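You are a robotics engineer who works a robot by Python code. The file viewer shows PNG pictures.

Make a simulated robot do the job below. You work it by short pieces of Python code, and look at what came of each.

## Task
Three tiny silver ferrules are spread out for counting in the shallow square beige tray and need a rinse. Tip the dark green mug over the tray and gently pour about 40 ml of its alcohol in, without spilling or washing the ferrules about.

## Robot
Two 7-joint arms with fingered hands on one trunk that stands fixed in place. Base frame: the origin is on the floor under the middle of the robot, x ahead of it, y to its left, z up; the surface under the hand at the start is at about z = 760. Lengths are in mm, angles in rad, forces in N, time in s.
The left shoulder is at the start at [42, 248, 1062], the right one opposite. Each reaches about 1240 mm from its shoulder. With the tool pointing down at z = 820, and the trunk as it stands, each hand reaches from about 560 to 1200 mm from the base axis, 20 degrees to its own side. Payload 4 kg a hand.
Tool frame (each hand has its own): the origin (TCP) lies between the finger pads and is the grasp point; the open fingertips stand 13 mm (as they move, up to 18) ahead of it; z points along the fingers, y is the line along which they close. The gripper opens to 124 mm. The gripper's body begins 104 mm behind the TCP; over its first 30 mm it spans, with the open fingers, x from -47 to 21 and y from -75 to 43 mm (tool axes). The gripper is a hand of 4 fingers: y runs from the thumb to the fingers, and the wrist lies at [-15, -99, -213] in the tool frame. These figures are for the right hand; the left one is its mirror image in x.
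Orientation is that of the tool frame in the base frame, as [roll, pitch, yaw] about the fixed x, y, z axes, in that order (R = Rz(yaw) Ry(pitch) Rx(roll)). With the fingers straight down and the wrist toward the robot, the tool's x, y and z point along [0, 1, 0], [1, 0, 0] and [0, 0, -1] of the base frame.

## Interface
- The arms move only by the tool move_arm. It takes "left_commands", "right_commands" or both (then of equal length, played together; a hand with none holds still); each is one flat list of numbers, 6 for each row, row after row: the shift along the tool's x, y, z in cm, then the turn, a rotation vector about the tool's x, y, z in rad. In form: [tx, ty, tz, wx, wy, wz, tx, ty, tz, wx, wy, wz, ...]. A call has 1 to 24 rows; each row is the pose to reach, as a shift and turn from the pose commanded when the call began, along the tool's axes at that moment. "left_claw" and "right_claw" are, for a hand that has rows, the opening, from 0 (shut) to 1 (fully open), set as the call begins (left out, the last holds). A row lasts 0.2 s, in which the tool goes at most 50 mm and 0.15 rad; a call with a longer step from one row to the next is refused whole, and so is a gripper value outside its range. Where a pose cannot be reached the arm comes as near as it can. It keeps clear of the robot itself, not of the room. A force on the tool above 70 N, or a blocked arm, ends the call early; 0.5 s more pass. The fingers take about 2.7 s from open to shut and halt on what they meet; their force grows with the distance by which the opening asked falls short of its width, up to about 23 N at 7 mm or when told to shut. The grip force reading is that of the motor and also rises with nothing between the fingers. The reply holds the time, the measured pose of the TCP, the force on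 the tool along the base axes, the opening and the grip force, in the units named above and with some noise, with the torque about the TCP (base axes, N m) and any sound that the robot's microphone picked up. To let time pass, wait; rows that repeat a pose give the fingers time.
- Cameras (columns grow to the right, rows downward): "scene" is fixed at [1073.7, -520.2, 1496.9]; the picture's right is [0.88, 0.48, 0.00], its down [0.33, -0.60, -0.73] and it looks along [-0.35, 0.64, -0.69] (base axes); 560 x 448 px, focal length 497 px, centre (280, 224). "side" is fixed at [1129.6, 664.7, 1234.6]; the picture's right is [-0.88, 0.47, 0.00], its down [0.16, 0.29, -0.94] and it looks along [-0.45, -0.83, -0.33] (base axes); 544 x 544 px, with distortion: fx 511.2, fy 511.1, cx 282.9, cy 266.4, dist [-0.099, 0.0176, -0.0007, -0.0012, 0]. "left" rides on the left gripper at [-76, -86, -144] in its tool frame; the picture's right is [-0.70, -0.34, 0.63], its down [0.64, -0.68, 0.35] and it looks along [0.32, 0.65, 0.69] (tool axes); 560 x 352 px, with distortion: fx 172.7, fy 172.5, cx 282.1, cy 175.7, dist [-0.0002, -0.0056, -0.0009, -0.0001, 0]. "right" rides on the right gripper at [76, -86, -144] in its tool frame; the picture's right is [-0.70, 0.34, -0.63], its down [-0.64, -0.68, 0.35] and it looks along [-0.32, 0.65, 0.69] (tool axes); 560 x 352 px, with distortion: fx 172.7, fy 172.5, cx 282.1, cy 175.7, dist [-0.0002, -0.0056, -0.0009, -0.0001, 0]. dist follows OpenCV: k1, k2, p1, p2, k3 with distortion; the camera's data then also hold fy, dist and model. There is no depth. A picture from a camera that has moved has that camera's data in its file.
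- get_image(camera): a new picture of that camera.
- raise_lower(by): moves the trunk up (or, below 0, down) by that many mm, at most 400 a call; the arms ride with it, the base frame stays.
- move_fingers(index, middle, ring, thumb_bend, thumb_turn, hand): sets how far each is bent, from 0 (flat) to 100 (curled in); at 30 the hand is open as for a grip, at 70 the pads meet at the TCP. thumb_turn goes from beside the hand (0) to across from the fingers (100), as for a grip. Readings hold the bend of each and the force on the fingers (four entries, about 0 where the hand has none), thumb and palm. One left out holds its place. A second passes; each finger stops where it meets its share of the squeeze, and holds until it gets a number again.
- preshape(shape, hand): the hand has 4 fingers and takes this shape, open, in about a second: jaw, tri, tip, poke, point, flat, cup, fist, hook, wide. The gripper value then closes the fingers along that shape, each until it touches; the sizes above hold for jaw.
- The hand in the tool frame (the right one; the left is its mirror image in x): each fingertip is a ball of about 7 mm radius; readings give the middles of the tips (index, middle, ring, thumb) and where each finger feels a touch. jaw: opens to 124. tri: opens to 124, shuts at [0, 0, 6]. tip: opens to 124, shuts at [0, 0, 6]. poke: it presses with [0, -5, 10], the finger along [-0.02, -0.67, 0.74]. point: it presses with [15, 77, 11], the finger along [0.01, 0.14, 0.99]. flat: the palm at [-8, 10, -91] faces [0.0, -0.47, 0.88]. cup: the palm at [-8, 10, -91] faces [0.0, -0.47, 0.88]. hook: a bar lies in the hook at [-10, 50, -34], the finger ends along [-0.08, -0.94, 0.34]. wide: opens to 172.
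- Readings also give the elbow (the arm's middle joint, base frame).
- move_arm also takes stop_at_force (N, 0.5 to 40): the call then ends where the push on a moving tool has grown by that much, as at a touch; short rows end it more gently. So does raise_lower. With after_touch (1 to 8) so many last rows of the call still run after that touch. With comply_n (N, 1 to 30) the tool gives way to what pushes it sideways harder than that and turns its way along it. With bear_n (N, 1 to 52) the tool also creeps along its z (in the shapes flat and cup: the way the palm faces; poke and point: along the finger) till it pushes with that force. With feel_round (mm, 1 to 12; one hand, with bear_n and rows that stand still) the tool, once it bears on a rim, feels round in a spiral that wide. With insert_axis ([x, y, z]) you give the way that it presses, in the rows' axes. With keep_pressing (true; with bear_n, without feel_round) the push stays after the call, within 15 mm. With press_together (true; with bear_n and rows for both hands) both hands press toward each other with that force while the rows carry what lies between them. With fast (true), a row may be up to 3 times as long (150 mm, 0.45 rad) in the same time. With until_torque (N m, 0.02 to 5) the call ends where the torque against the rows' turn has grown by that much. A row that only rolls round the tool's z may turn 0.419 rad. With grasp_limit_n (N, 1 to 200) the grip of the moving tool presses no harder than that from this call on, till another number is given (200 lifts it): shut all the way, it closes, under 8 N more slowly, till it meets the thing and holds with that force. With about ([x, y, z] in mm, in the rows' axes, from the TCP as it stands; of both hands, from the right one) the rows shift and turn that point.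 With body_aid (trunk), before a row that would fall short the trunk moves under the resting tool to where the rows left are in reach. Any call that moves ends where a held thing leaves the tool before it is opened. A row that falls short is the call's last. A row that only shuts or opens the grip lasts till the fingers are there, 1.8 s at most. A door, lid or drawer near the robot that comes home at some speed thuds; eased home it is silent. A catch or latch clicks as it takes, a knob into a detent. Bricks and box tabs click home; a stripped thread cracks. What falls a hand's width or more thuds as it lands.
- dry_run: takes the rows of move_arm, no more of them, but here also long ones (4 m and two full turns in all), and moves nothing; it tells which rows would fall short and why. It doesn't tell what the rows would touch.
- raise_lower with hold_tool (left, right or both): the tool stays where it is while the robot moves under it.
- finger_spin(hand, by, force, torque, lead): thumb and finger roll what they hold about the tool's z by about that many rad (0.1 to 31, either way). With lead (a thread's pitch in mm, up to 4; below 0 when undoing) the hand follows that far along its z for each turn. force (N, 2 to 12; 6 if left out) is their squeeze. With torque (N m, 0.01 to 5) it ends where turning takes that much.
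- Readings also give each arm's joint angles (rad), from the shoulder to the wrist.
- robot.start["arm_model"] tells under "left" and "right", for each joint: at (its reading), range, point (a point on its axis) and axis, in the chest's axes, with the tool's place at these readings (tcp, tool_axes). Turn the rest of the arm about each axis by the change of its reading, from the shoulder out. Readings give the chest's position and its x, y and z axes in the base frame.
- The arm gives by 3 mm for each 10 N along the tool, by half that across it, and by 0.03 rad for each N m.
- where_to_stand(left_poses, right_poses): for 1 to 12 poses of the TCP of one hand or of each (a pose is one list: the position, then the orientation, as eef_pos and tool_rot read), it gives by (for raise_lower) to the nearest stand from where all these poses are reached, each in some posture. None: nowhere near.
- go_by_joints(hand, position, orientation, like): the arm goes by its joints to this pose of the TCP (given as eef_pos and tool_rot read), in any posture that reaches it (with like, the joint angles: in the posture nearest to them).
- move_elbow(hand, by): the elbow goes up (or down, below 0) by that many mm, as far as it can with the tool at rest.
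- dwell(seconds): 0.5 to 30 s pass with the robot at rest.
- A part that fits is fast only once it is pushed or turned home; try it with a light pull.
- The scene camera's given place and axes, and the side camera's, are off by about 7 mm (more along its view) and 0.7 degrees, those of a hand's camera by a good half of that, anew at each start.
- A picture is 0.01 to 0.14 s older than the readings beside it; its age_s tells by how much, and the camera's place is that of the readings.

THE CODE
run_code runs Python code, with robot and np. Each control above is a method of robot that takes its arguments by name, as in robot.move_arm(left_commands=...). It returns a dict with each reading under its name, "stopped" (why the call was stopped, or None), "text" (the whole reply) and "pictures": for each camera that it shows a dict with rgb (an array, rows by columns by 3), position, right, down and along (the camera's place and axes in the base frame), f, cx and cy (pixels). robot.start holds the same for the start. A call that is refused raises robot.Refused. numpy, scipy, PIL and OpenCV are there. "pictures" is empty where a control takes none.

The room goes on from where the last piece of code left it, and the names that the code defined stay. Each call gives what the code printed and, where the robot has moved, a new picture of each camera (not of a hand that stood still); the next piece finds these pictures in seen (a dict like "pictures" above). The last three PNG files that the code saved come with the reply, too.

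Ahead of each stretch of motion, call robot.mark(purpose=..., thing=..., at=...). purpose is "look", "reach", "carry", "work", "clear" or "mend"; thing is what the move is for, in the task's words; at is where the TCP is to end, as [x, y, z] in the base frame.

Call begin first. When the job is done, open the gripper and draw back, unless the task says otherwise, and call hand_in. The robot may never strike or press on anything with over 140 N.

Request:
begin()

```text
The code runs in /workdir/runs/start0.
t: 0.0
left_eef_pos: [677.2, 290.1, 1083.6]
left_tool_rot: [-3.139, 0.0, 1.57]
left_ft_force: [-0.1, 0.1, 0.1]
left_torque: [-0.01, 0.0, -0.01]
left_width: 123.6
left_gripper_force: 0.0
left_shape: jaw
left_bend: [30.0, 30.0, 30.0, 30.0, 98.0]
left_finger forces: [0.0, 0.0, 0.0, 0.0, 0.0, 0.0]
left_fingertips: [[-7.7, 69.8, 5.2], [7.7, 69.0, 5.2], [26.1, 70.7, -0.4], [0.0, -69.1, 1.3]]
left_joint angles: [1.347, 0.754, -0.51, 2.044, 1.011, -2.018, 0.771]
left_elbow: [418.6, 591.6, 946.5]
right_eef_pos: [672.5, -292.9, 1027.4]
right_tool_rot: [-3.139, 0.0, 1.571]
right_ft_force: [-0.2, 0.0, -0.4]
right_torque: [0.03, 0.03, -0.02]
right_width: 124.1
right_gripper_force: 0.0
right_shape: jaw
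right_bend: [30.0, 30.0, 30.0, 30.0, 98.0]
right_finger forces: [0.0, 0.1, 0.0, 0.0, 0.0, 0.0]
right_fingertips: [[8.1, 69.1, 5.4], [-9.4, 69.7, 5.4], [-25.9, 69.3, -0.1], [0.1, -69.3, 1.2]]
right_joint angles: [1.232, 0.792, -0.503, 2.103, 0.972, -1.951, 0.778]
right_elbow: [390.1, -606.0, 911.2]
trunk travel left (down, up): [-225.0, 253.0]
chest position: [8.2, 0.1, 1065.9]
chest axes: [[0.9874, -0.0002, -0.1583], [0.0002, 1.0, 0.0001], [0.1583, -0.0001, 0.9874]]
at 0 s; pictures: scene, right, left, side
```

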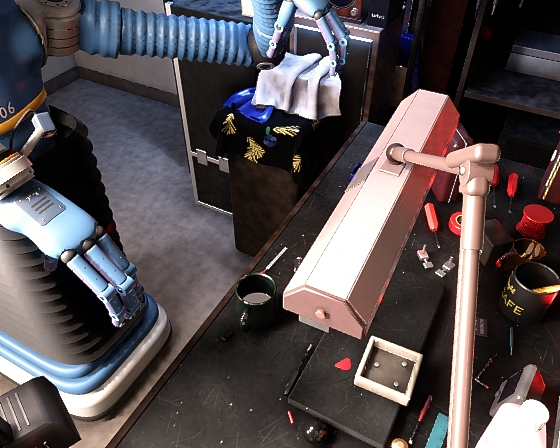

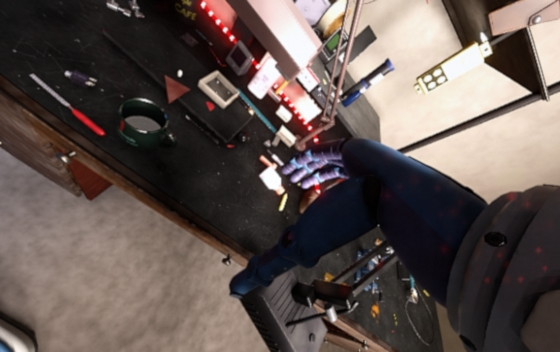

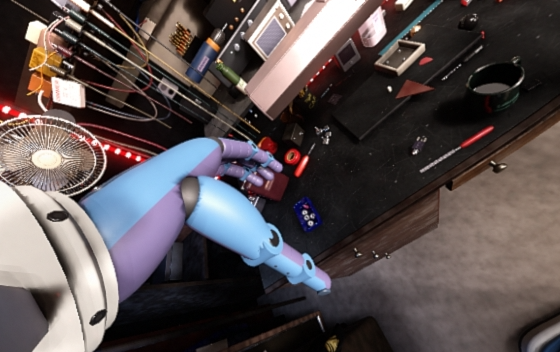

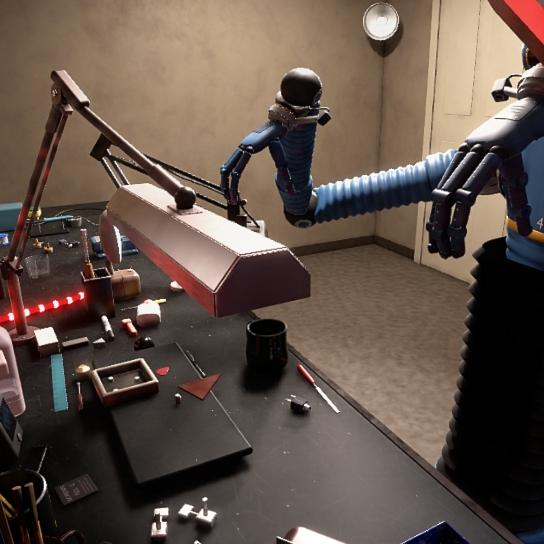

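```python
import cv2, json
from PIL import Image
S=robot.start
print(S.keys())
for k,v in S['pictures'].items():
    print(k,{a:(b if a!='rgb' else b.shape) for a,b in v.items()})
print(S['arm_model'])
def crop(p,x0,y0,x1,y1,s,name,gamma=0.7,grid=10):
    im=p['rgb'][y0:y1,x0:x1].astype(float)/255
    im=(im**gamma*255).astype(np.uint8)
    im=cv2.resize(im,None,fx=s,fy=s,interpolation=cv2.INTER_CUBIC)
    if grid:
        for x in range((x0//grid+1)*grid,x1,grid):
            X=int((x-x0+0.5)*s); cv2.line(im,(X,0),(X,6),(255,255,0),1)
            if x%(2*grid)==0: cv2.putText(im,str(x),(X-12,18),cv2.FONT_HERSHEY_SIMPLEX,0.4,(255,255,0),1)
        for y in range((y0//grid+1)*grid,y1,grid):
            Y=int((y-y0+0.5)*s); cv2.line(im,(0,Y),(6,Y),(255,255,0),1)
            if y%(2*grid)==0: cv2.putText(im,str(y),(8,Y+4),cv2.FONT_HERSHEY_SIMPLEX,0.4,(255,255,0),1)
    if name: Image.fromarray(im).save(name)
    return im
P0=S['pictures']
crop(P0['scene'],210,240,450,448,4,'a.png')
crop(P0['side'],70,290,330,450,4,'b.png')
crop(P0['right'],90,50,290,180,5,'c.png')
```

```text
dict_keys(['stopped', 'text', 't', 'left_eef_pos', 'left_tool_rot', 'left_ft_force', 'left_torque', 'left_width', 'left_gripper_force', 'left_shape', 'left_bend', 'left_finger forces', 'left_fingertips', 'left_joint angles', 'left_elbow', 'right_eef_pos', 'right_tool_rot', 'right_ft_force', 'right_torque', 'right_width', 'right_gripper_force', 'right_shape', 'right_bend', 'right_finger forces', 'right_fingertips', 'right_joint angles', 'right_elbow', 'trunk travel left (down, up)', 'chest position', 'chest axes', 'pictures', 'arm_model'])
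scene {'position': array([1073.7, -520.2, 1496.9]), 'right': array([0.8797, 0.4755, 0.    ]), 'down': array([ 0.3264, -0.6038, -0.7272]), 'along': array([-0.3458,  0.6398, -0.6864]), 'f': 496.8, 'cx': 280.0, 'cy': 224.0, 'age_s': 0.045, 'rgb': (448, 560, 3)}
right {'position': array([ 587. , -217.3, 1171.1]), 'right': array([ 0.3367, -0.6962,  0.634 ]), 'down': array([-0.6825, -0.6443, -0.345 ]), 'along': array([ 0.6487, -0.3166, -0.6921]), 'f': 172.7, 'cx': 282.1, 'cy': 175.7, 'fy': 172.5, 'dist': array([-0.0002, -0.0056, -0.0009, -0.0001,  0.    ]), 'model': 'radial', 'age_s': 0.026, 'rgb': (352, 560, 3)}
left {'position': array([ 593.3,  214.9, 1228.5]), 'right': array([-0.3375, -0.6955, -0.6343]), 'down': array([-0.6821,  0.6451, -0.3444]), 'along': array([ 0.6486,  0.3165, -0.6921]), 'f': 172.7, 'cx': 282.1, 'cy': 175.7, 'fy': 172.5, 'dist': array([-0.0002, -0.0056, -0.0009, -0.0001,  0.    ]), 'model': 'radial', 'age_s': 0.041, 'rgb': (352, 560, 3)}
side {'position': array([1129.6,  664.7, 1234.6]), 'right': array([-0.8806,  0.4739,  0.    ]), 'down': array([ 0.1557,  0.2893, -0.9445]), 'along': array([-0.4476, -0.8317, -0.3285]), 'f': 511.2, 'cx': 282.9, 'cy': 266.4, 'fy': 511.1, 'dist': array([-0.099 ,  0.0176, -0.0007, -0.0012,  0.    ]), 'model': 'radial', 'age_s': 0.05, 'rgb': (544, 544, 3)}
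{'left': {'at': [1.34652, 0.75451, -0.50981, 2.04413, 1.00985, -2.0169, 0.77161], 'range': [[-1.15192, 2.96706], [-0.40143, 2.56563], [-2.56563, 2.56563], [0.03491, 2.51327], [-2.86234, 2.86234], [-2.00713, 2.00713], [-3.00197, 3.00197]], 'point': [[34.0, 162.8, 1.3], [34.0, 248.1, 1.3], [145.0, 355.0, -23.4], [422.7, 591.3, -52.5], [475.2, 511.1, 73.0], [519.1, 305.9, 323.0], [558.9, 305.9, 285.0]], 'axis': [[0.0, -1.0, 0.0001], [0.2171, 0.0001, 0.9761], [-0.7113, -0.6848, 0.1583], [0.4776, -0.6361, -0.6061], [-0.1347, 0.6287, -0.7659], [-0.4811, -0.7172, -0.5041], [-0.7233, -0.0001, 0.6905]], 'slides': [False, False, False, False, False, False, False], 'tcp': [651.5, 290.9, 128.7], 'tool_axes': [[-0.0005, 1.0, -0.0003], [0.9868, 0.0006, 0.1621], [0.1621, -0.0002, -0.9868]]}, 'right': {'at': [1.2329, 0.79238, -0.50196, 2.10382, 0.97285, -1.95041, 0.77911], 'range': [[-1.15192, 2.96706], [-0.40143, 2.56563], [-2.56563, 2.56563], [0.03491, 2.51327], [-2.86234, 2.86234], [-2.00713, 2.00713], [-3.00197, 3.00197]], 'point': [[34.0, -162.7, 1.3], [34.0, -248.0, 1.4], [137.5, -359.1, -34.4], [401.4, -605.9, -91.6], [462.5, -521.8, 27.2], [523.9, -308.7, 266.7], [563.7, -308.7, 228.7]], 'axis': [[0.0, -1.0, 0.0001], [-0.3265, -0.0001, -0.9452], [0.6637, -0.712, -0.2292], [-0.4329, -0.6155, 0.6586], [0.1882, 0.6528, 0.7338], [0.485, -0.7114, 0.5086], [0.7235, -0.0003, -0.6903]], 'slides': [False, False, False, False, False, False, False], 'tcp': [656.3, -293.8, 72.4], 'tool_axes': [[0.0002, 1.0, -0.0003], [0.9867, -0.0001, 0.1623], [0.1623, -0.0003, -0.9867]]}}
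at 0 s; pictures: a.png, b.png, c.png
```

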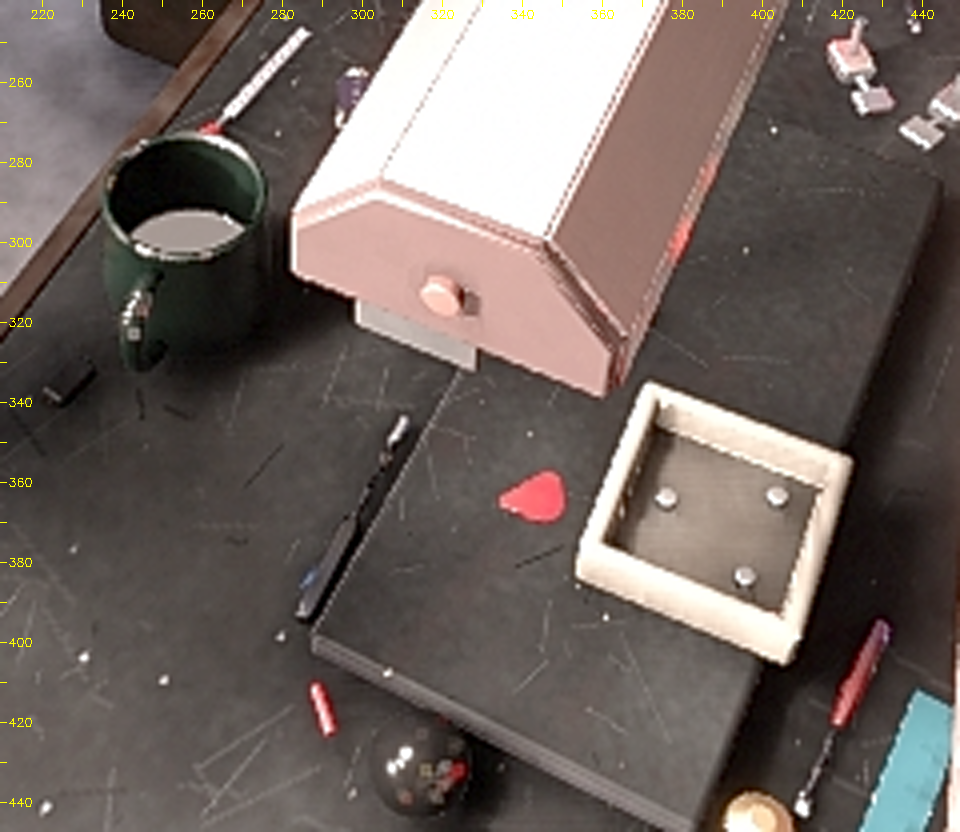

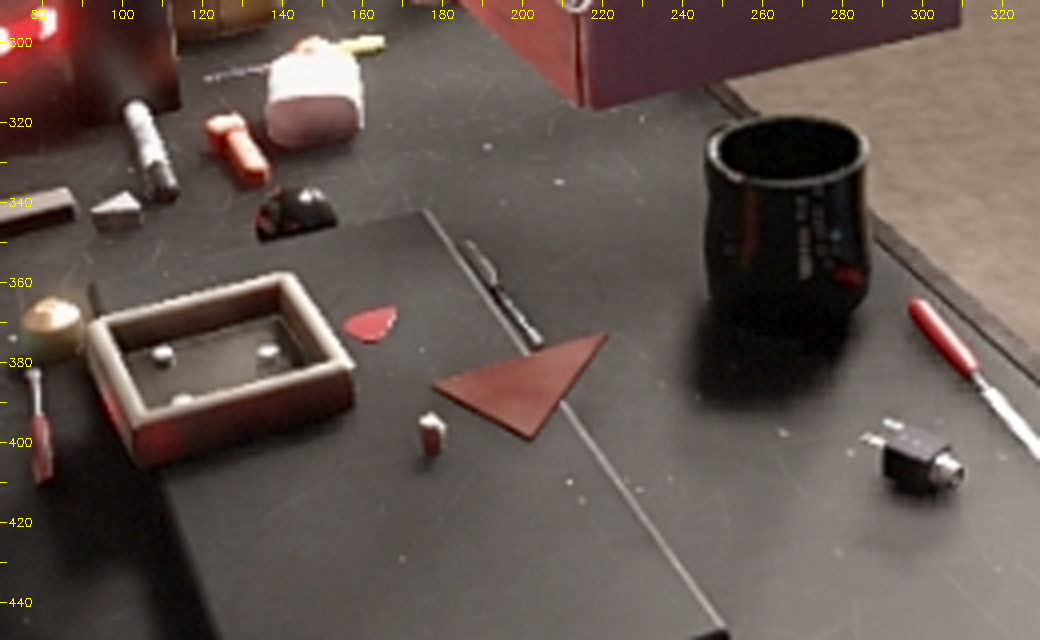

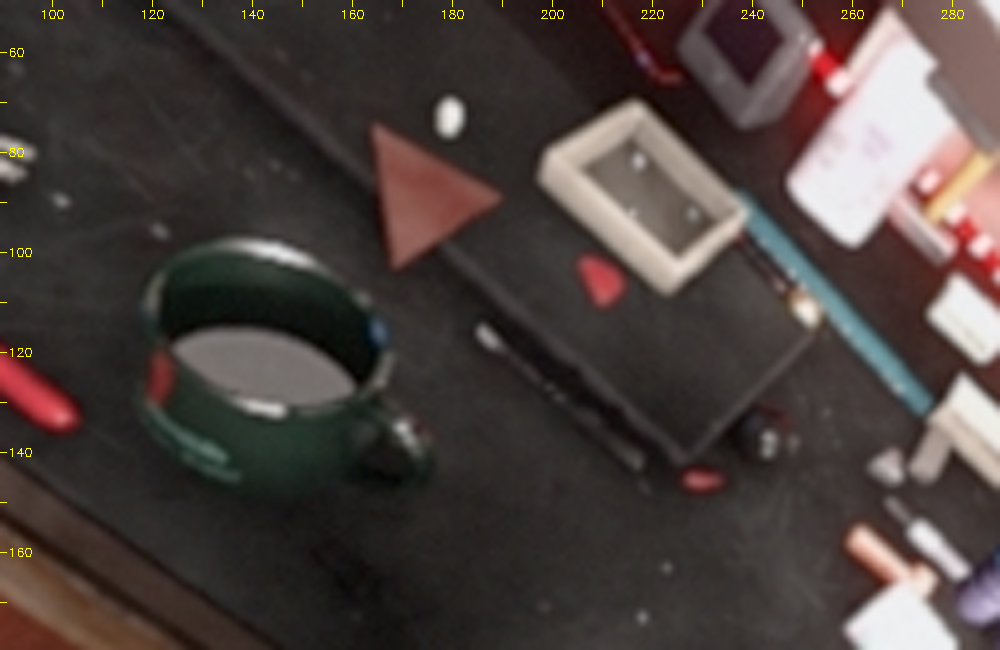

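```python
def avg(cam,n=8):
    ims=[];p=None
    for i in range(n):
        r=robot.get_image(camera=cam); p=r['pictures'][cam]; ims.append(p['rgb'].astype(float))
    p=dict(p); p['rgb']=np.mean(ims,0); return p
A={c:avg(c) for c in ['scene','side','right','left']}
print(robot.get_image(camera='scene')['text'][:400])
crop(A['scene'],225,260,295,340,12,'a.png',0.5,5)
crop(A['side'],235,310,305,390,12,'b.png',0.45,5)
crop(A['left'],360,20,540,130,6,'c.png',0.55)
```

```text
taken
at 0 s; pictures: a.png, b.png, c.png
```

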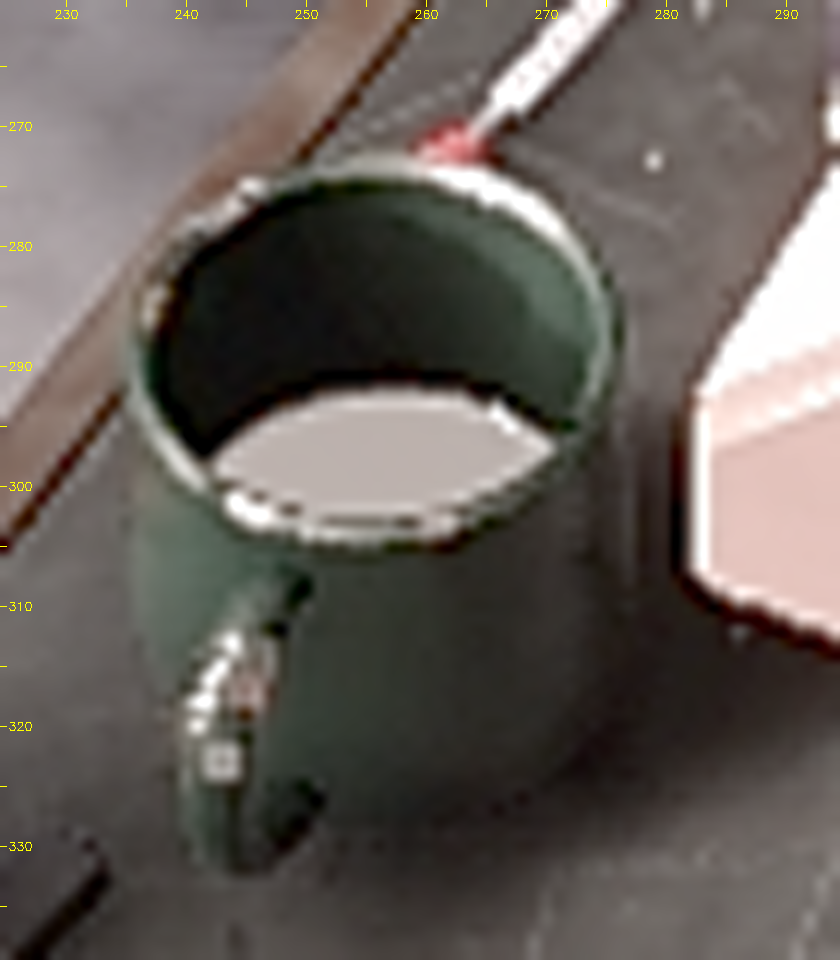

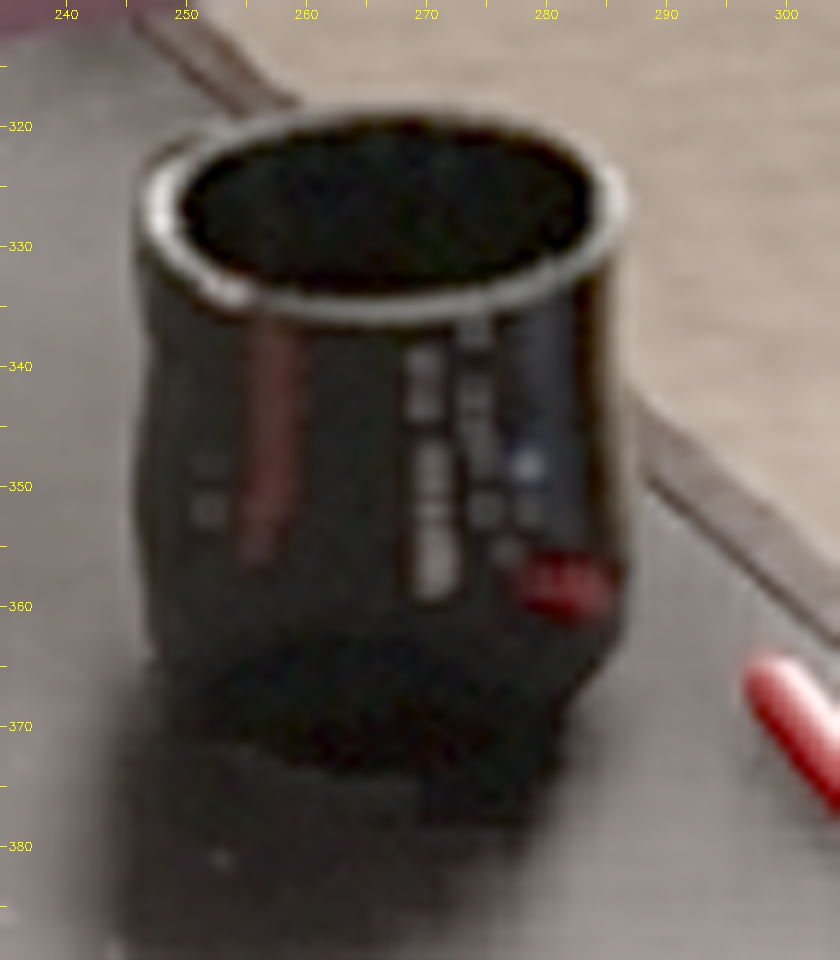

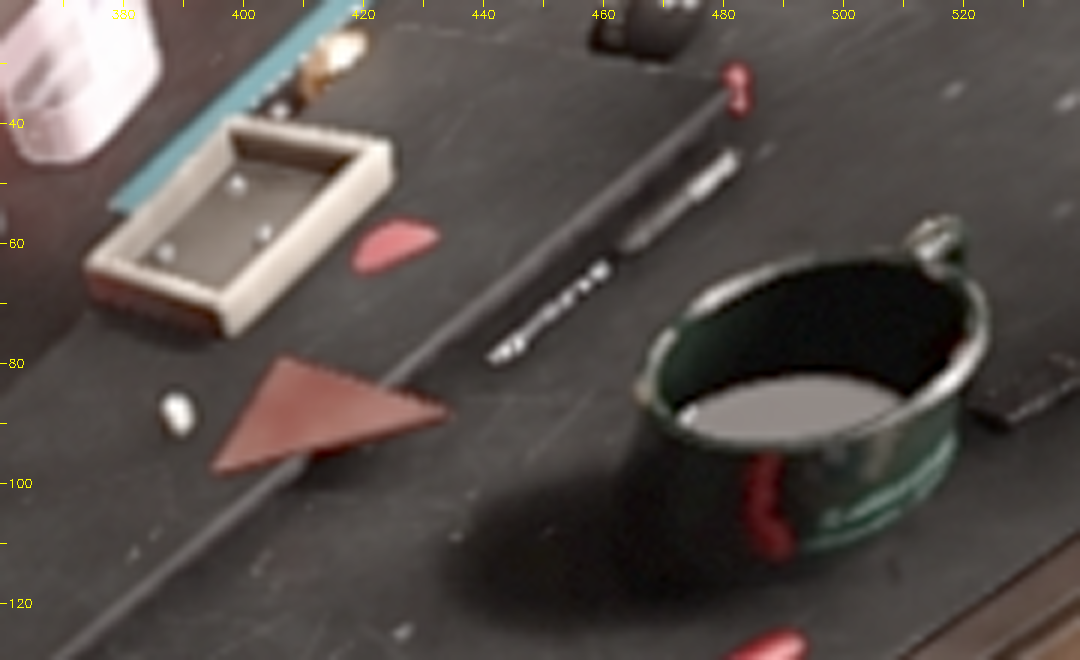

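```python
crop(A['scene'],325,325,435,415,9,'a.png',0.8,5)
crop(A['side'],80,345,230,415,7,'b.png',0.7,5)
i1=crop(A['right'],155,60,255,130,9,None,0.7,5)
i2=crop(A['left'],360,30,460,105,9,None,0.7,5)
Image.fromarray(np.vstack([i1,i2])).save('c.png')
```

```text
at 0 s; pictures: a.png, b.png, c.png
```

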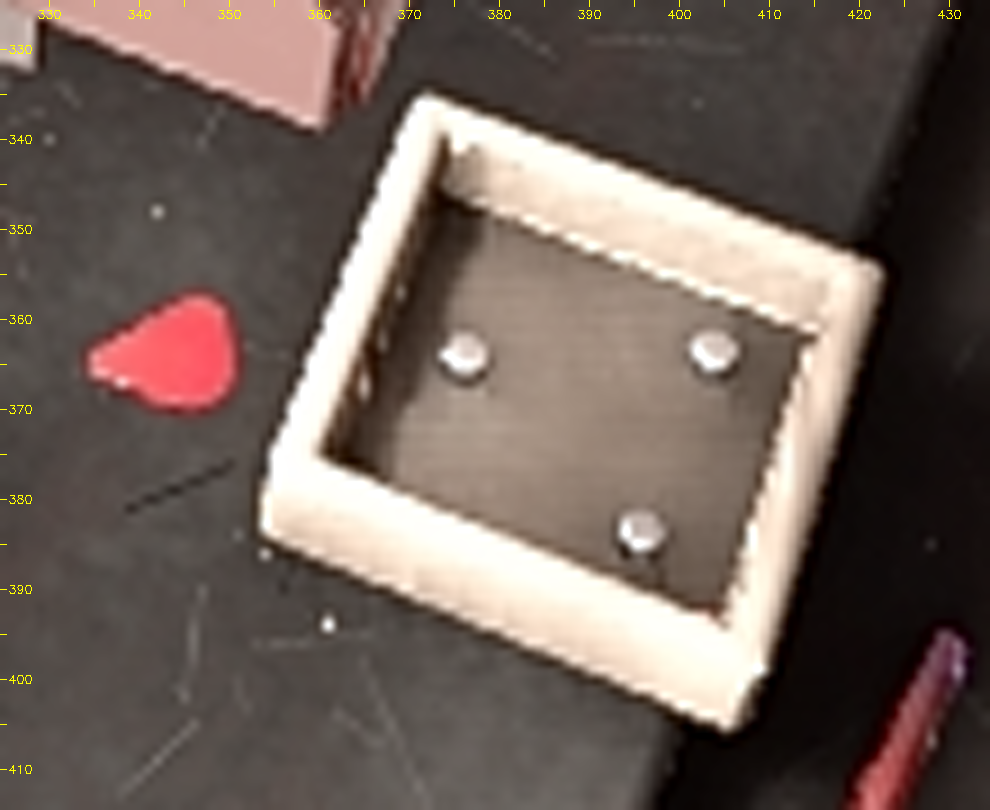

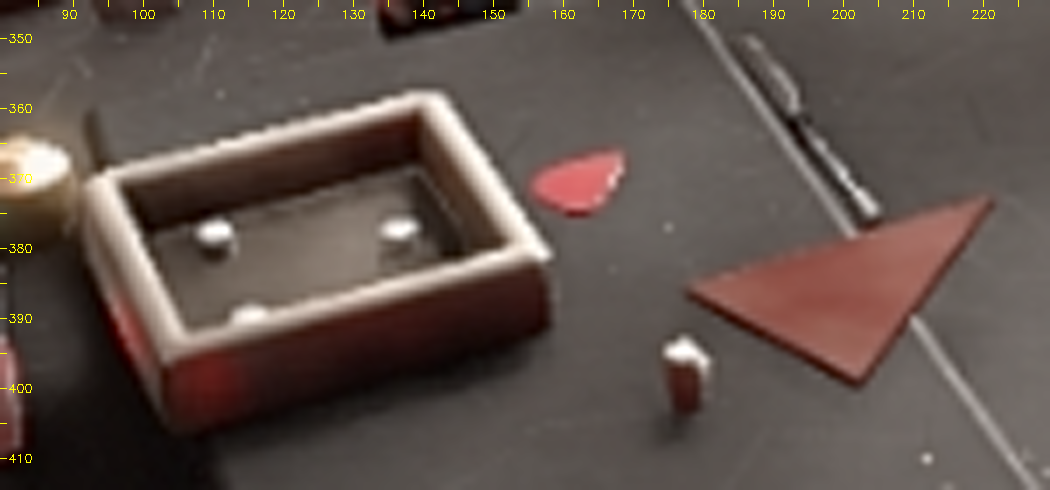

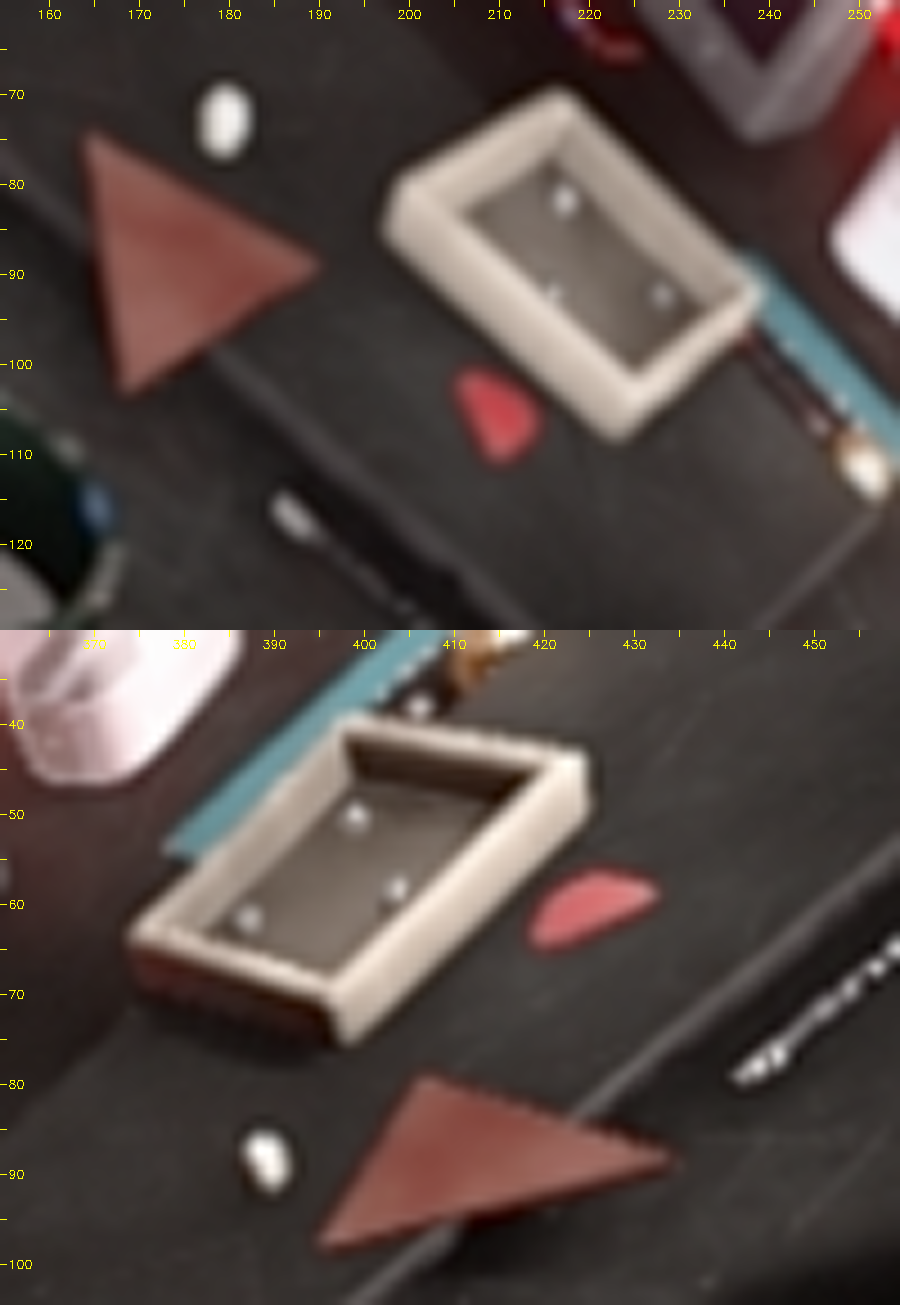

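```python
crop(A['scene'],260,70,520,350,3.6,'a.png',1.0,10)
crop(A['side'],80,80,350,330,3.8,'b.png',0.7,10)
i1=crop(A['scene'],70,240,160,340,7,None,0.7,5)
i2=crop(A['side'],210,130,290,230,7,None,0.6,5)
Image.fromarray(np.hstack([i1,i2])).save('c.png')
```

```text
at 0 s; pictures: a.png, b.png, c.png
```

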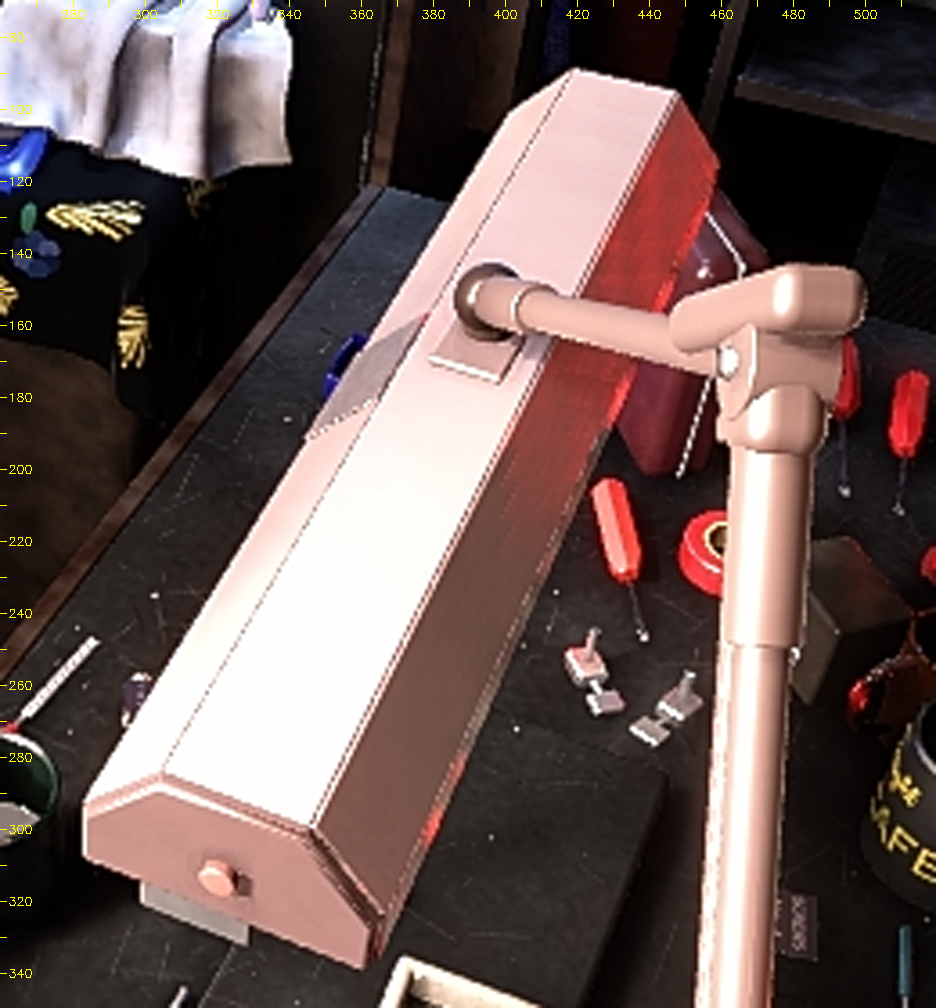

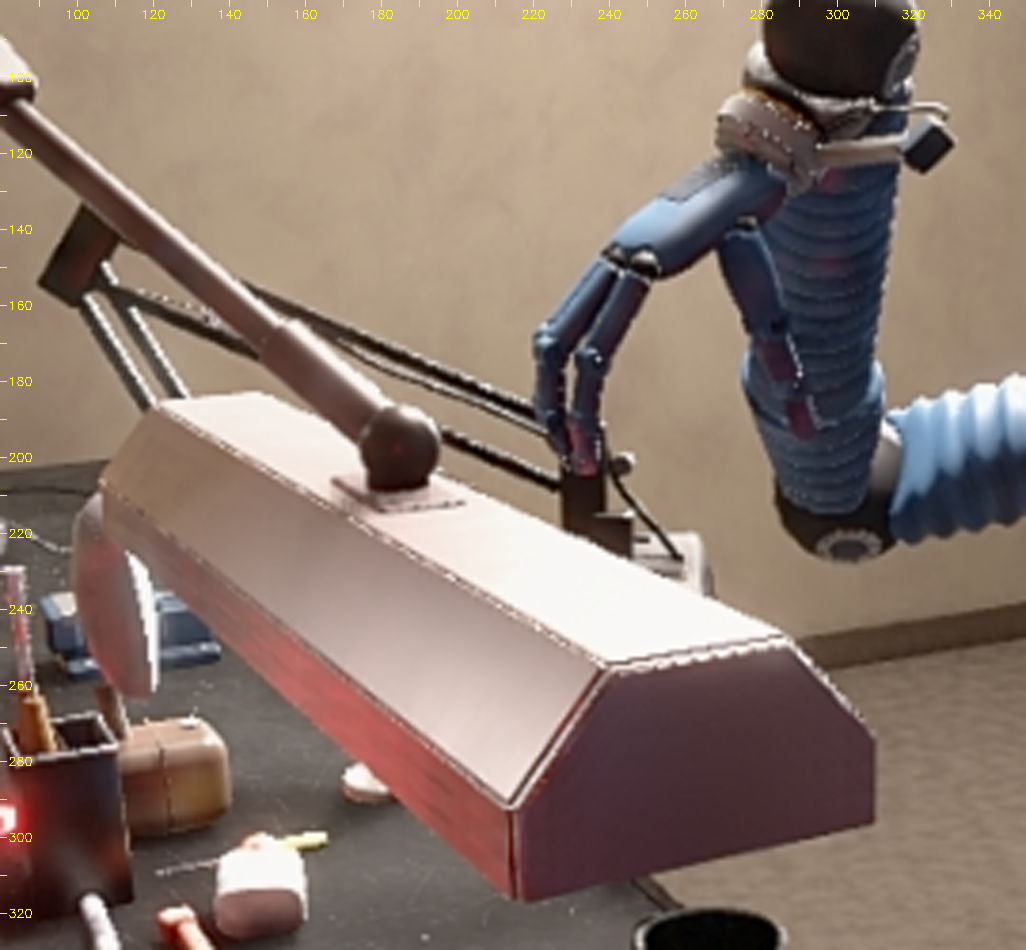

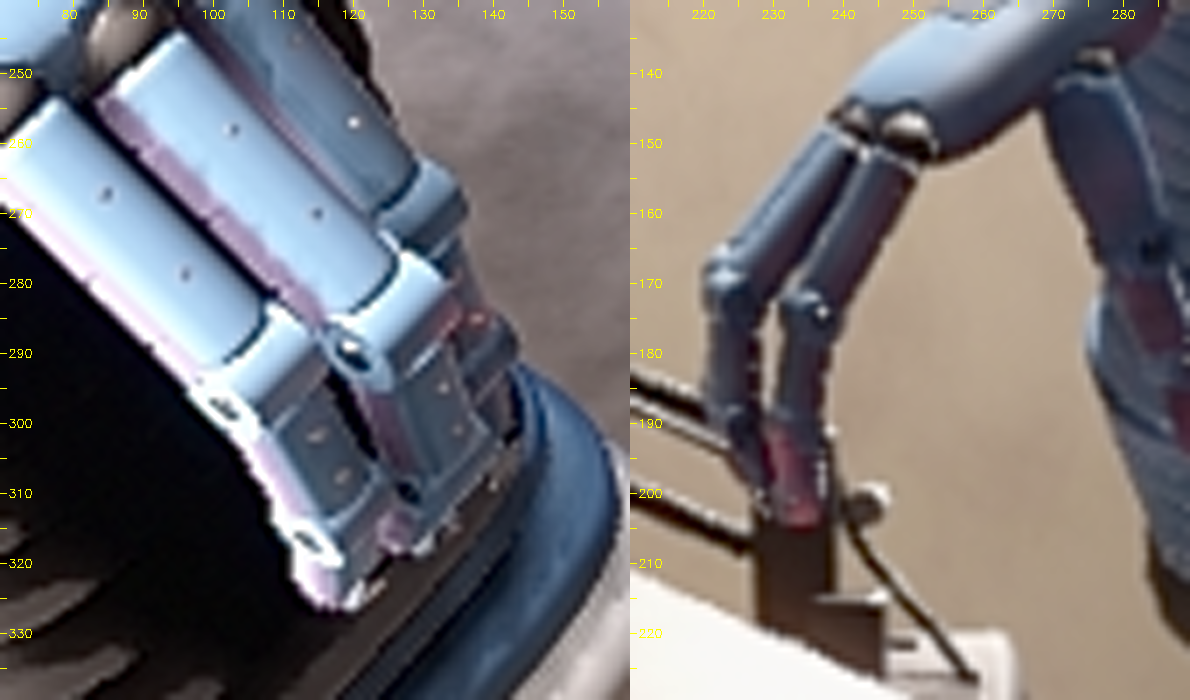

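```python
from scipy.spatial.transform import Rotation as Rot
from scipy.optimize import least_squares
np.set_printoptions(precision=2,suppress=True,linewidth=150)
def camRT(p,d=None):
    R=np.array([p['right'],p['down'],p['along']],float); 
    u,_,vt=np.linalg.svd(R); R=u@vt
    C=np.array(p['position'],float)
    if d is not None:
        C=C+R.T@d[:3]; R=Rot.from_rotvec(d[3:]).as_matrix()@R
    return R,C
def proj(p,X,d=None):
    R,C=camRT(p,d); X=np.atleast_2d(X); q=(X-C)@R.T
    x=q[:,0]/q[:,2]; y=q[:,1]/q[:,2]
    k=p.get('dist',np.zeros(5)); r2=x*x+y*y
    f=1+k[0]*r2+k[1]*r2**2+k[4]*r2**3
    xd=x*f+2*k[2]*x*y+k[3]*(r2+2*x*x); yd=y*f+k[2]*(r2+2*y*y)+2*k[3]*x*y
    return np.c_[p['f']*xd+p['cx']-0.5,p.get('fy',p['f'])*yd+p['cy']-0.5]
def ray(p,uv,d=None):
    R,C=camRT(p,d)
    K=np.array([[p['f'],0,p['cx']-0.5],[0,p.get('fy',p['f']),p['cy']-0.5],[0,0,1]])
    n=cv2.undistortPoints(np.array([[uv]],float),K,np.array(p.get('dist',np.zeros(5)),float))[0,0]
    v=R.T@np.r_[n,1]; return C,v/np.linalg.norm(v)
def onz(p,uv,z,d=None):
    C,v=ray(p,uv,d); return C+v*(z-C[2])/v[2]
def tri(obs,D=None,PP=None):
    PP=PP or A
    M=np.zeros((3,3));b=np.zeros(3)
    for c,uv in obs.items():
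        C,v=ray(PP[c],uv,None if D is None else D[c]); Q=np.eye(3)-np.outer(v,v); M+=Q;b+=Q@C
    return np.linalg.solve(M,b)
obs={
'f1':dict(scene=(376.2,363.8),side=(136.5,377.3),right=(215.8,92.2),left=(403.7,58.3)),
'f2':dict(scene=(403.8,363.3),side=(115.3,390),right=(217.3,81.8),left=(387.2,61.6)),
'f3':dict(scene=(395.7,383.3),side=(110.2,378.1),right=(228.2,92.3),left=(399.1,50.2)),
'tA':dict(scene=(372.5,337),side=(155.5,380.3),right=(200.5,80.7),left=(396.2,69.3)), # near-left
'tB':dict(scene=(420,354.7),side=(104.7,393.7),right=(216.7,70.8),left=(375.6,63)),
'tC':dict(scene=(407.3,396.5),side=(94.3,370.3),right=(238,91.7),left=(398,40)),
'tD':dict(scene=(357.2,375.8),side=(140.8,359),right=(224,102.7),left=(422.5,43.7)),
'pick':dict(scene=(344,363.8),side=(162.3,370.7),right=(209.8,105.5),left=(424.5,60.2)),
'tr1':dict(side=(177.3,386),right=(190.3,89),left=(406.5,78.7)),
'tr2':dict(side=(221.8,373),right=(168.5,103.7),left=(435,88)),
'tr3':dict(side=(202.3,399.3),right=(164,73.8),left=(394.7,98)),
'bc':dict(scene=(287.8,398.5),side=(175.5,342),right=(226.5,141),left=(482,33)),
'lampA':dict(scene=(304.3,284.7),side=(147.5,183)),
'lampB':dict(scene=(346,299.5),side=(122.3,186)),
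'lampC':dict(scene=(419.3,89.2),side=(287,247.5)),
'lampD':dict(scene=(447.5,95.3),side=(238.7,254.5)),
'ball':dict(scene=(396.7,153.3),side=(184.7,197)),
'filetip':dict(scene=(285.8,247.3),side=(339,411.5),right=(31,74.5),left=(420.5,170.5)),
}
for k,o in obs.items():
    X=tri(o); print(k,X,{c:np.round(proj(A[c],X)[0]-uv,1).tolist() for c,uv in o.items()})
```

```text
f1 [1005.89  -81.63  793.8 ] {'scene': [-2.7, 1.4], 'side': [-4.6, -0.1], 'right': [-2.1, -2.7], 'left': [2.0, -0.1]}
f2 [1044.01  -60.13  793.08] {'scene': [-2.8, 1.7], 'side': [-4.5, -0.1], 'right': [-2.0, -2.6], 'left': [1.6, -0.2]}
f3 [1044.17  -99.73  793.34] {'scene': [-2.8, 1.9], 'side': [-4.2, -0.3], 'right': [-2.1, -2.4], 'left': [1.7, -0.5]}
tA [984.64 -42.52 803.61] {'scene': [-2.0, 0.7], 'side': [-5.2, -0.0], 'right': [-2.3, -2.6], 'left': [2.2, 0.1]}
tB [1062.85  -39.18  804.26] {'scene': [-2.1, 1.2], 'side': [-4.7, -0.3], 'right': [-2.1, -2.3], 'left': [1.6, -0.3]}
tC [1066.05 -117.76  804.37] {'scene': [-3.1, 1.4], 'side': [-4.7, -0.4], 'right': [-1.9, -2.2], 'left': [1.8, -0.5]}
tD [ 987.86 -120.53  803.92] {'scene': [-2.9, 0.9], 'side': [-4.2, -0.3], 'right': [-1.4, -2.2], 'left': [1.7, 0.5]}
pick [959.2  -99.03 784.07] {'scene': [-2.6, 0.8], 'side': [-4.8, 0.0], 'right': [-2.3, -2.3], 'left': [2.1, -0.2]}
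tr1 [950.86 -41.92 784.77] {'side': [-5.1, -0.6], 'right': [-2.9, -1.6], 'left': [2.7, -0.1]}
tr2 [871.63 -46.97 783.16] {'side': [-4.8, -0.0], 'right': [-3.0, -2.0], 'left': [3.3, 0.3]}
tr3 [928.03  13.99 785.42] {'side': [-5.0, -0.4], 'right': [-3.1, -1.8], 'left': [2.2, 0.3]}
bc [ 906.32 -193.86  782.14] {'scene': [-3.1, 0.9], 'side': [-4.1, -0.1], 'right': [-2.2, -2.2], 'left': [2.7, -0.2]}
lampA [ 928.4  -203.03 1082.29] {'scene': [-3.6, -3.4], 'side': [-2.8, 1.5]}
lampB [ 973.78 -199.61 1081.75] {'scene': [-5.4, -4.3], 'side': [-4.1, 1.6]}
lampC [ 913.75  264.22 1090.74] {'scene': [-1.8, -2.7], 'side': [-4.3, 3.8]}
lampD [ 961.61  262.36 1091.65] {'scene': [-1.8, -2.1], 'side': [-4.1, 3.0]}
ball [ 943.35   49.47 1103.48] {'scene': [-3.0, -3.2], 'side': [-4.0, 2.6]}
filetip [743.97 111.9  758.62] {'scene': [-1.2, -0.7], 'side': [-6.9, 1.7], 'right': [-5.2, -3.0], 'left': [1.8, 1.3]}
at 0 s; pictures: none, as the robot has not moved
```

```python
def pose(r,h='right'):
    return np.array(r[h+'_eef_pos'],float), Rot.from_euler('xyz',r[h+'_tool_rot']).as_matrix()
pR,RR=pose(S); pL,RL=pose(S,'left')
tipsR=np.array(S['right_fingertips'])@RR.T+pR; tipsL=np.array(S['left_fingertips'])@RL.T+pL
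print(tipsR,tipsL)
for c in ['scene','side','right']: print(c,proj(A[c],tipsR))
for c in ['scene','side','left']: print(c,proj(A[c],tipsL))
cams=['scene','side','right','left']; names=list(obs)
sig={'scene':np.r_[4,4,7,[0.0075]*3],'side':np.r_[4,4,7,[0.0075]*3],'right':np.r_[2.5,2.5,4,[0.006]*3],'left':np.r_[2.5,2.5,4,[0.006]*3]}
def res(x):
    D={c:x[6*i:6*i+6] for i,c in enumerate(cams)}; Xs=x[24:].reshape(-1,3); r=[]
    for n,X in zip(names,Xs):
        for c,uv in obs[n].items(): r+=list((proj(A[c],X,D[c])[0]-uv)/0.4)
    for c in cams: r+=list(D[c]/sig[c])
    return np.array(r)
x0=np.r_[np.zeros(24),np.concatenate([tri(obs[n]) for n in names])]
s=least_squares(res,x0,loss='soft_l1',f_scale=2,x_scale='jac')
D={c:s.x[6*i:6*i+6] for i,c in enumerate(cams)}
for c in cams: print(c,D[c][:3],np.degrees(D[c][3:]))
PT={}
for n,X in zip(names,s.x[24:].reshape(-1,3)):
    PT[n]=X; print(n,X,{c:np.round(proj(A[c],X,D[c])[0]-uv,1).tolist() for c,uv in obs[n].items()})
for c in ['scene','side','right']: print(c,proj(A[c],tipsR,D[c]))
for c in ['scene','side','left']: print(c,proj(A[c],tipsL,D[c]))
```

```text
[[ 741.58 -284.79 1021.82]
 [ 742.19 -302.29 1021.82]
 [ 741.81 -318.79 1027.32]
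 [ 603.2  -292.81 1026.38]] [[ 746.98  282.34 1078.22]
 [ 746.19  297.75 1078.22]
 [ 747.92  316.14 1083.82]
 [ 608.1   290.16 1082.48]]
scene [[128.13 303.24]
 [118.49 314.03]
 [107.26 321.42]
 [ 38.79 263.89]]
side [[228.94 199.71]
 [225.38 198.2 ]
 [222.44 194.17]
 [286.92 190.66]]
right [[284.97 167.13]
 [294.14 175.45]
 [305.13 182.13]
 [238.41 287.04]]
scene [[330.71  67.6 ]
 [333.71  64.17]
 [338.76  57.63]
 [266.99  48.31]]
side [[428.29 244.81]
 [439.19 248.48]
 [451.55 248.2 ]
 [518.81 227.32]]
left [[278.95 167.86]
 [271.14 175.87]
 [258.7  182.36]
 [326.79 288.63]]
scene [-4.23 -0.02 -8.58] [-0.1  -0.13 -0.09]
side [-6.52  2.51  3.77] [-0.1   0.32  0.09]
right [-1.36 -2.63 -1.08] [-0.58  0.25  0.13]
left [ 0.6   0.92 -3.27] [ 0.19 -0.03  0.15]
f1 [1008.46  -79.86  794.41] {'scene': [-0.0, 0.2], 'side': [0.1, 0.0], 'right': [0.0, -0.4], 'left': [0.1, 0.0]}
f2 [1046.77  -57.95  793.88] {'scene': [-0.2, 0.2], 'side': [0.1, 0.1], 'right': [0.1, -0.3], 'left': [-0.3, -0.1]}
f3 [1047.    -97.6   793.85] {'scene': [0.0, 0.3], 'side': [0.3, -0.0], 'right': [-0.3, -0.3], 'left': [-0.2, -0.2]}
tA [986.78 -41.01 804.14] {'scene': [0.2, -0.2], 'side': [-0.0, 0.0], 'right': [0.1, 0.0], 'left': [0.4, 0.1]}
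tB [1065.41  -37.02  804.73] {'scene': [0.1, -0.2], 'side': [0.0, 0.1], 'right': [0.0, 0.3], 'left': [-0.0, -0.2]}
tC [1069.04 -115.82  804.34] {'scene': [-0.2, -0.2], 'side': [-0.4, 0.0], 'right': [-0.2, 0.1], 'left': [0.0, -0.1]}
tD [ 990.7  -119.49  804.21] {'scene': [0.0, 0.1], 'side': [0.3, -0.3], 'right': [0.8, 0.2], 'left': [-0.3, 0.6]}
pick [961.61 -97.87 784.55] {'scene': [0.1, -0.0], 'side': [0.1, 0.0], 'right': [-0.0, 0.1], 'left': [0.1, -0.1]}
tr1 [954.01 -39.17 785.84] {'side': [-0.3, -0.2], 'right': [-0.5, 0.2], 'left': [-0.0, 0.1]}
tr2 [874.95 -45.14 784.35] {'side': [0.0, 0.1], 'right': [0.1, -0.2], 'left': [0.2, 0.1]}
tr3 [931.09  16.41 786.78] {'side': [0.1, -0.1], 'right': [0.0, 0.3], 'left': [-0.3, 0.0]}
bc [ 908.96 -193.33  782.45] {'scene': [0.4, 0.3], 'side': [0.5, -0.1], 'right': [-0.1, -0.1], 'left': [0.1, -0.0]}
lampA [ 932.35 -207.67 1083.11] {'scene': [0.3, 0.3], 'side': [0.6, -0.3]}
lampB [ 978.97 -203.62 1081.86] {'scene': [-0.4, -0.3], 'side': [-1.3, 0.3]}
lampC [ 918.11  261.2  1092.4 ] {'scene': [-0.0, -0.0], 'side': [-0.0, 0.0]}
lampD [ 966.38  261.03 1092.96] {'scene': [0.3, 0.3], 'side': [0.2, -0.1]}
ball [ 947.63   46.79 1104.46] {'scene': [-0.3, -0.3], 'side': [-0.3, 0.2]}
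filetip [744.66 111.18 761.27] {'scene': [-0.2, -0.6], 'side': [-0.3, 0.3], 'right': [0.0, 0.0], 'left': [0.2, -0.1]}
scene [[132.63 303.28]
 [123.23 313.92]
 [112.31 321.2 ]
 [ 43.93 264.65]]
side [[234.99 199.07]
 [231.39 197.58]
 [228.42 193.56]
 [292.97 190.16]]
right [[286.76 170.93]
 [295.86 179.18]
 [306.8  185.85]
 [240.77 291.76]]
scene [[331.06  69.94]
 [334.01  66.53]
 [338.98  60.04]
 [267.83  50.83]]
side [[438.42 243.42]
 [449.56 247.08]
 [462.26 246.72]
 [528.86 226.19]]
left [[278.48 166.7 ]
 [270.76 174.59]
 [258.49 180.97]
 [324.52 284.13]]
at 0 s; pictures: none, as the robot has not moved
```

```python
def sp(px,py,x0,y0,s): return (x0+px/s-0.5,y0+py/s-0.5)
rim={'scene':[sp(a,b,225,260,12) for a,b in [(140,370),(160,290),(250,195),(380,165),(480,182),(560,235),(607,330),(585,420),(500,498),(370,532),(250,510),(175,455)]],
'side':[sp(a,b,235,310,12) for a,b in [(160,215),(200,160),(300,125),(400,112),(520,128),(590,165),(612,205),(570,265),(480,300),(370,312),(230,290),(178,255)]],
'left':[sp(a,b,360,20,6) for a,b in [(652,385),(668,340),(720,297),(800,266),(880,256),(960,280),(982,325),(960,375),(900,415),(810,445),(720,447),(670,425)]],
'right':[sp(a,b,90,50,5) for a,b in [(150,310),(185,262),(255,245),(320,265),(372,315),(384,355),(355,397),(280,410),(210,395),(165,358)]]}
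def rr(x):
    r=[]
    for c,L in rim.items():
        for uv in L:
            X=onz(A[c],uv,x[2],D[c]); r.append(np.hypot(*(X[:2]-x[:2]))-x[3])
    return r
s=least_squares(rr,[780,-100,850,36]); print(s.x,np.round(s.fun,1)); MR=s.x
def circ(c,r,z,n=72):
    t=np.linspace(0,2*np.pi,n); return np.c_[c[0]+r*np.cos(t),c[1]+r*np.sin(t),np.full(n,z)]
def over(p,box,s,curves,d=None,gamma=0.5):
    im=crop(p,*box,s,None,gamma,5).copy()
    for X,col in curves:
        uv=(proj(p,X,d)-np.array(box[:2])+0.5)*s
        for a in uv: cv2.circle(im,tuple(int(round(v)) for v in a),1,col,-1)
    return im
# liquid far edge
liq={'scene':[sp(a,b,225,260,12) for a,b in [(215,462),(260,420),(330,393),(400,385),(470,395),(520,415),(555,443)]],
'left':[sp(a,b,360,20,6) for a,b in [(680,415),(730,390),(800,375),(860,380),(900,400)]],
'right':[sp(a,b,90,50,5) for a,b in [(175,345),(230,326),(290,338),(335,362),(355,385)]]}
for z in range(790,816,2):
    print(z,{c:np.round([np.hypot(*(onz(A[c],uv,z,D[c])[:2]-MR[:2])) for uv in L],1).tolist() for c,L in liq.items()})
```

```text
[778.83 -67.13 838.35  33.59] [-0.7 -1.6 -0.4 -0.2  0.1 -0.   0.4  0.4  0.3  0.2  0.2 -0.1  0.2  0.1 -0.8  0.4  0.1 -0.9 -1.6 -2.3 -2.  -1.1  0.4  0.1 -0.8 -1.1 -1.6 -1.9 -0.9
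  0.3  1.1  2.   1.4  1.7  1.8  0.7 -0.9 -1.5  2.3  2.9  0.8  0.4 -0.4 -0.5  1.9  0.9]
790 {'scene': [30.3, 31.0, 30.9, 31.3, 32.0, 32.6, 32.7], 'left': [32.2, 31.5, 31.0, 30.7, 30.6], 'right': [32.8, 34.2, 33.5, 34.4, 34.3]}
792 {'scene': [29.3, 29.7, 29.4, 29.7, 30.5, 31.4, 31.7], 'left': [31.2, 30.0, 29.3, 29.2, 29.6], 'right': [32.0, 32.9, 32.1, 33.3, 33.5]}
794 {'scene': [28.4, 28.3, 27.8, 28.1, 29.1, 30.2, 30.9], 'left': [30.2, 28.6, 27.7, 27.8, 28.7], 'right': [31.3, 31.5, 30.7, 32.1, 32.7]}
796 {'scene': [27.5, 27.0, 26.2, 26.5, 27.7, 29.1, 30.1], 'left': [29.3, 27.1, 26.0, 26.3, 27.8], 'right': [30.6, 30.2, 29.3, 31.0, 32.0]}
798 {'scene': [26.7, 25.8, 24.6, 24.9, 26.3, 28.1, 29.3], 'left': [28.5, 25.7, 24.3, 24.9, 27.0], 'right': [29.9, 28.9, 27.9, 30.0, 31.3]}
800 {'scene': [25.9, 24.6, 23.1, 23.3, 25.0, 27.0, 28.7], 'left': [27.7, 24.4, 22.6, 23.6, 26.2], 'right': [29.3, 27.6, 26.5, 28.9, 30.7]}
802 {'scene': [25.3, 23.4, 21.5, 21.7, 23.7, 26.1, 28.1], 'left': [27.0, 23.0, 20.9, 22.2, 25.6], 'right': [28.7, 26.3, 25.0, 27.9, 30.1]}
804 {'scene': [24.7, 22.3, 20.0, 20.1, 22.4, 25.2, 27.5], 'left': [26.3, 21.7, 19.3, 21.0, 25.0], 'right': [28.2, 25.0, 23.6, 26.9, 29.5]}
806 {'scene': [24.2, 21.2, 18.4, 18.6, 21.2, 24.4, 27.1], 'left': [25.8, 20.5, 17.6, 19.7, 24.5], 'right': [27.8, 23.8, 22.2, 26.0, 29.0]}
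808 {'scene': [23.8, 20.2, 16.9, 17.0, 20.0, 23.6, 26.8], 'left': [25.4, 19.3, 15.9, 18.6, 24.1], 'right': [27.4, 22.6, 20.9, 25.1, 28.6]}
810 {'scene': [23.6, 19.3, 15.4, 15.4, 18.9, 23.0, 26.5], 'left': [25.0, 18.2, 14.2, 17.5, 23.9], 'right': [27.0, 21.4, 19.5, 24.2, 28.2]}
812 {'scene': [23.4, 18.5, 13.9, 13.9, 17.8, 22.4, 26.3], 'left': [24.8, 17.2, 12.6, 16.5, 23.7], 'right': [26.8, 20.2, 18.1, 23.4, 27.9]}
814 {'scene': [23.3, 17.8, 12.5, 12.3, 16.9, 22.0, 26.3], 'left': [24.6, 16.3, 10.9, 15.7, 23.6], 'right': [26.6, 19.0, 16.7, 22.7, 27.7]}
at 0 s; pictures: none, as the robot has not moved
```

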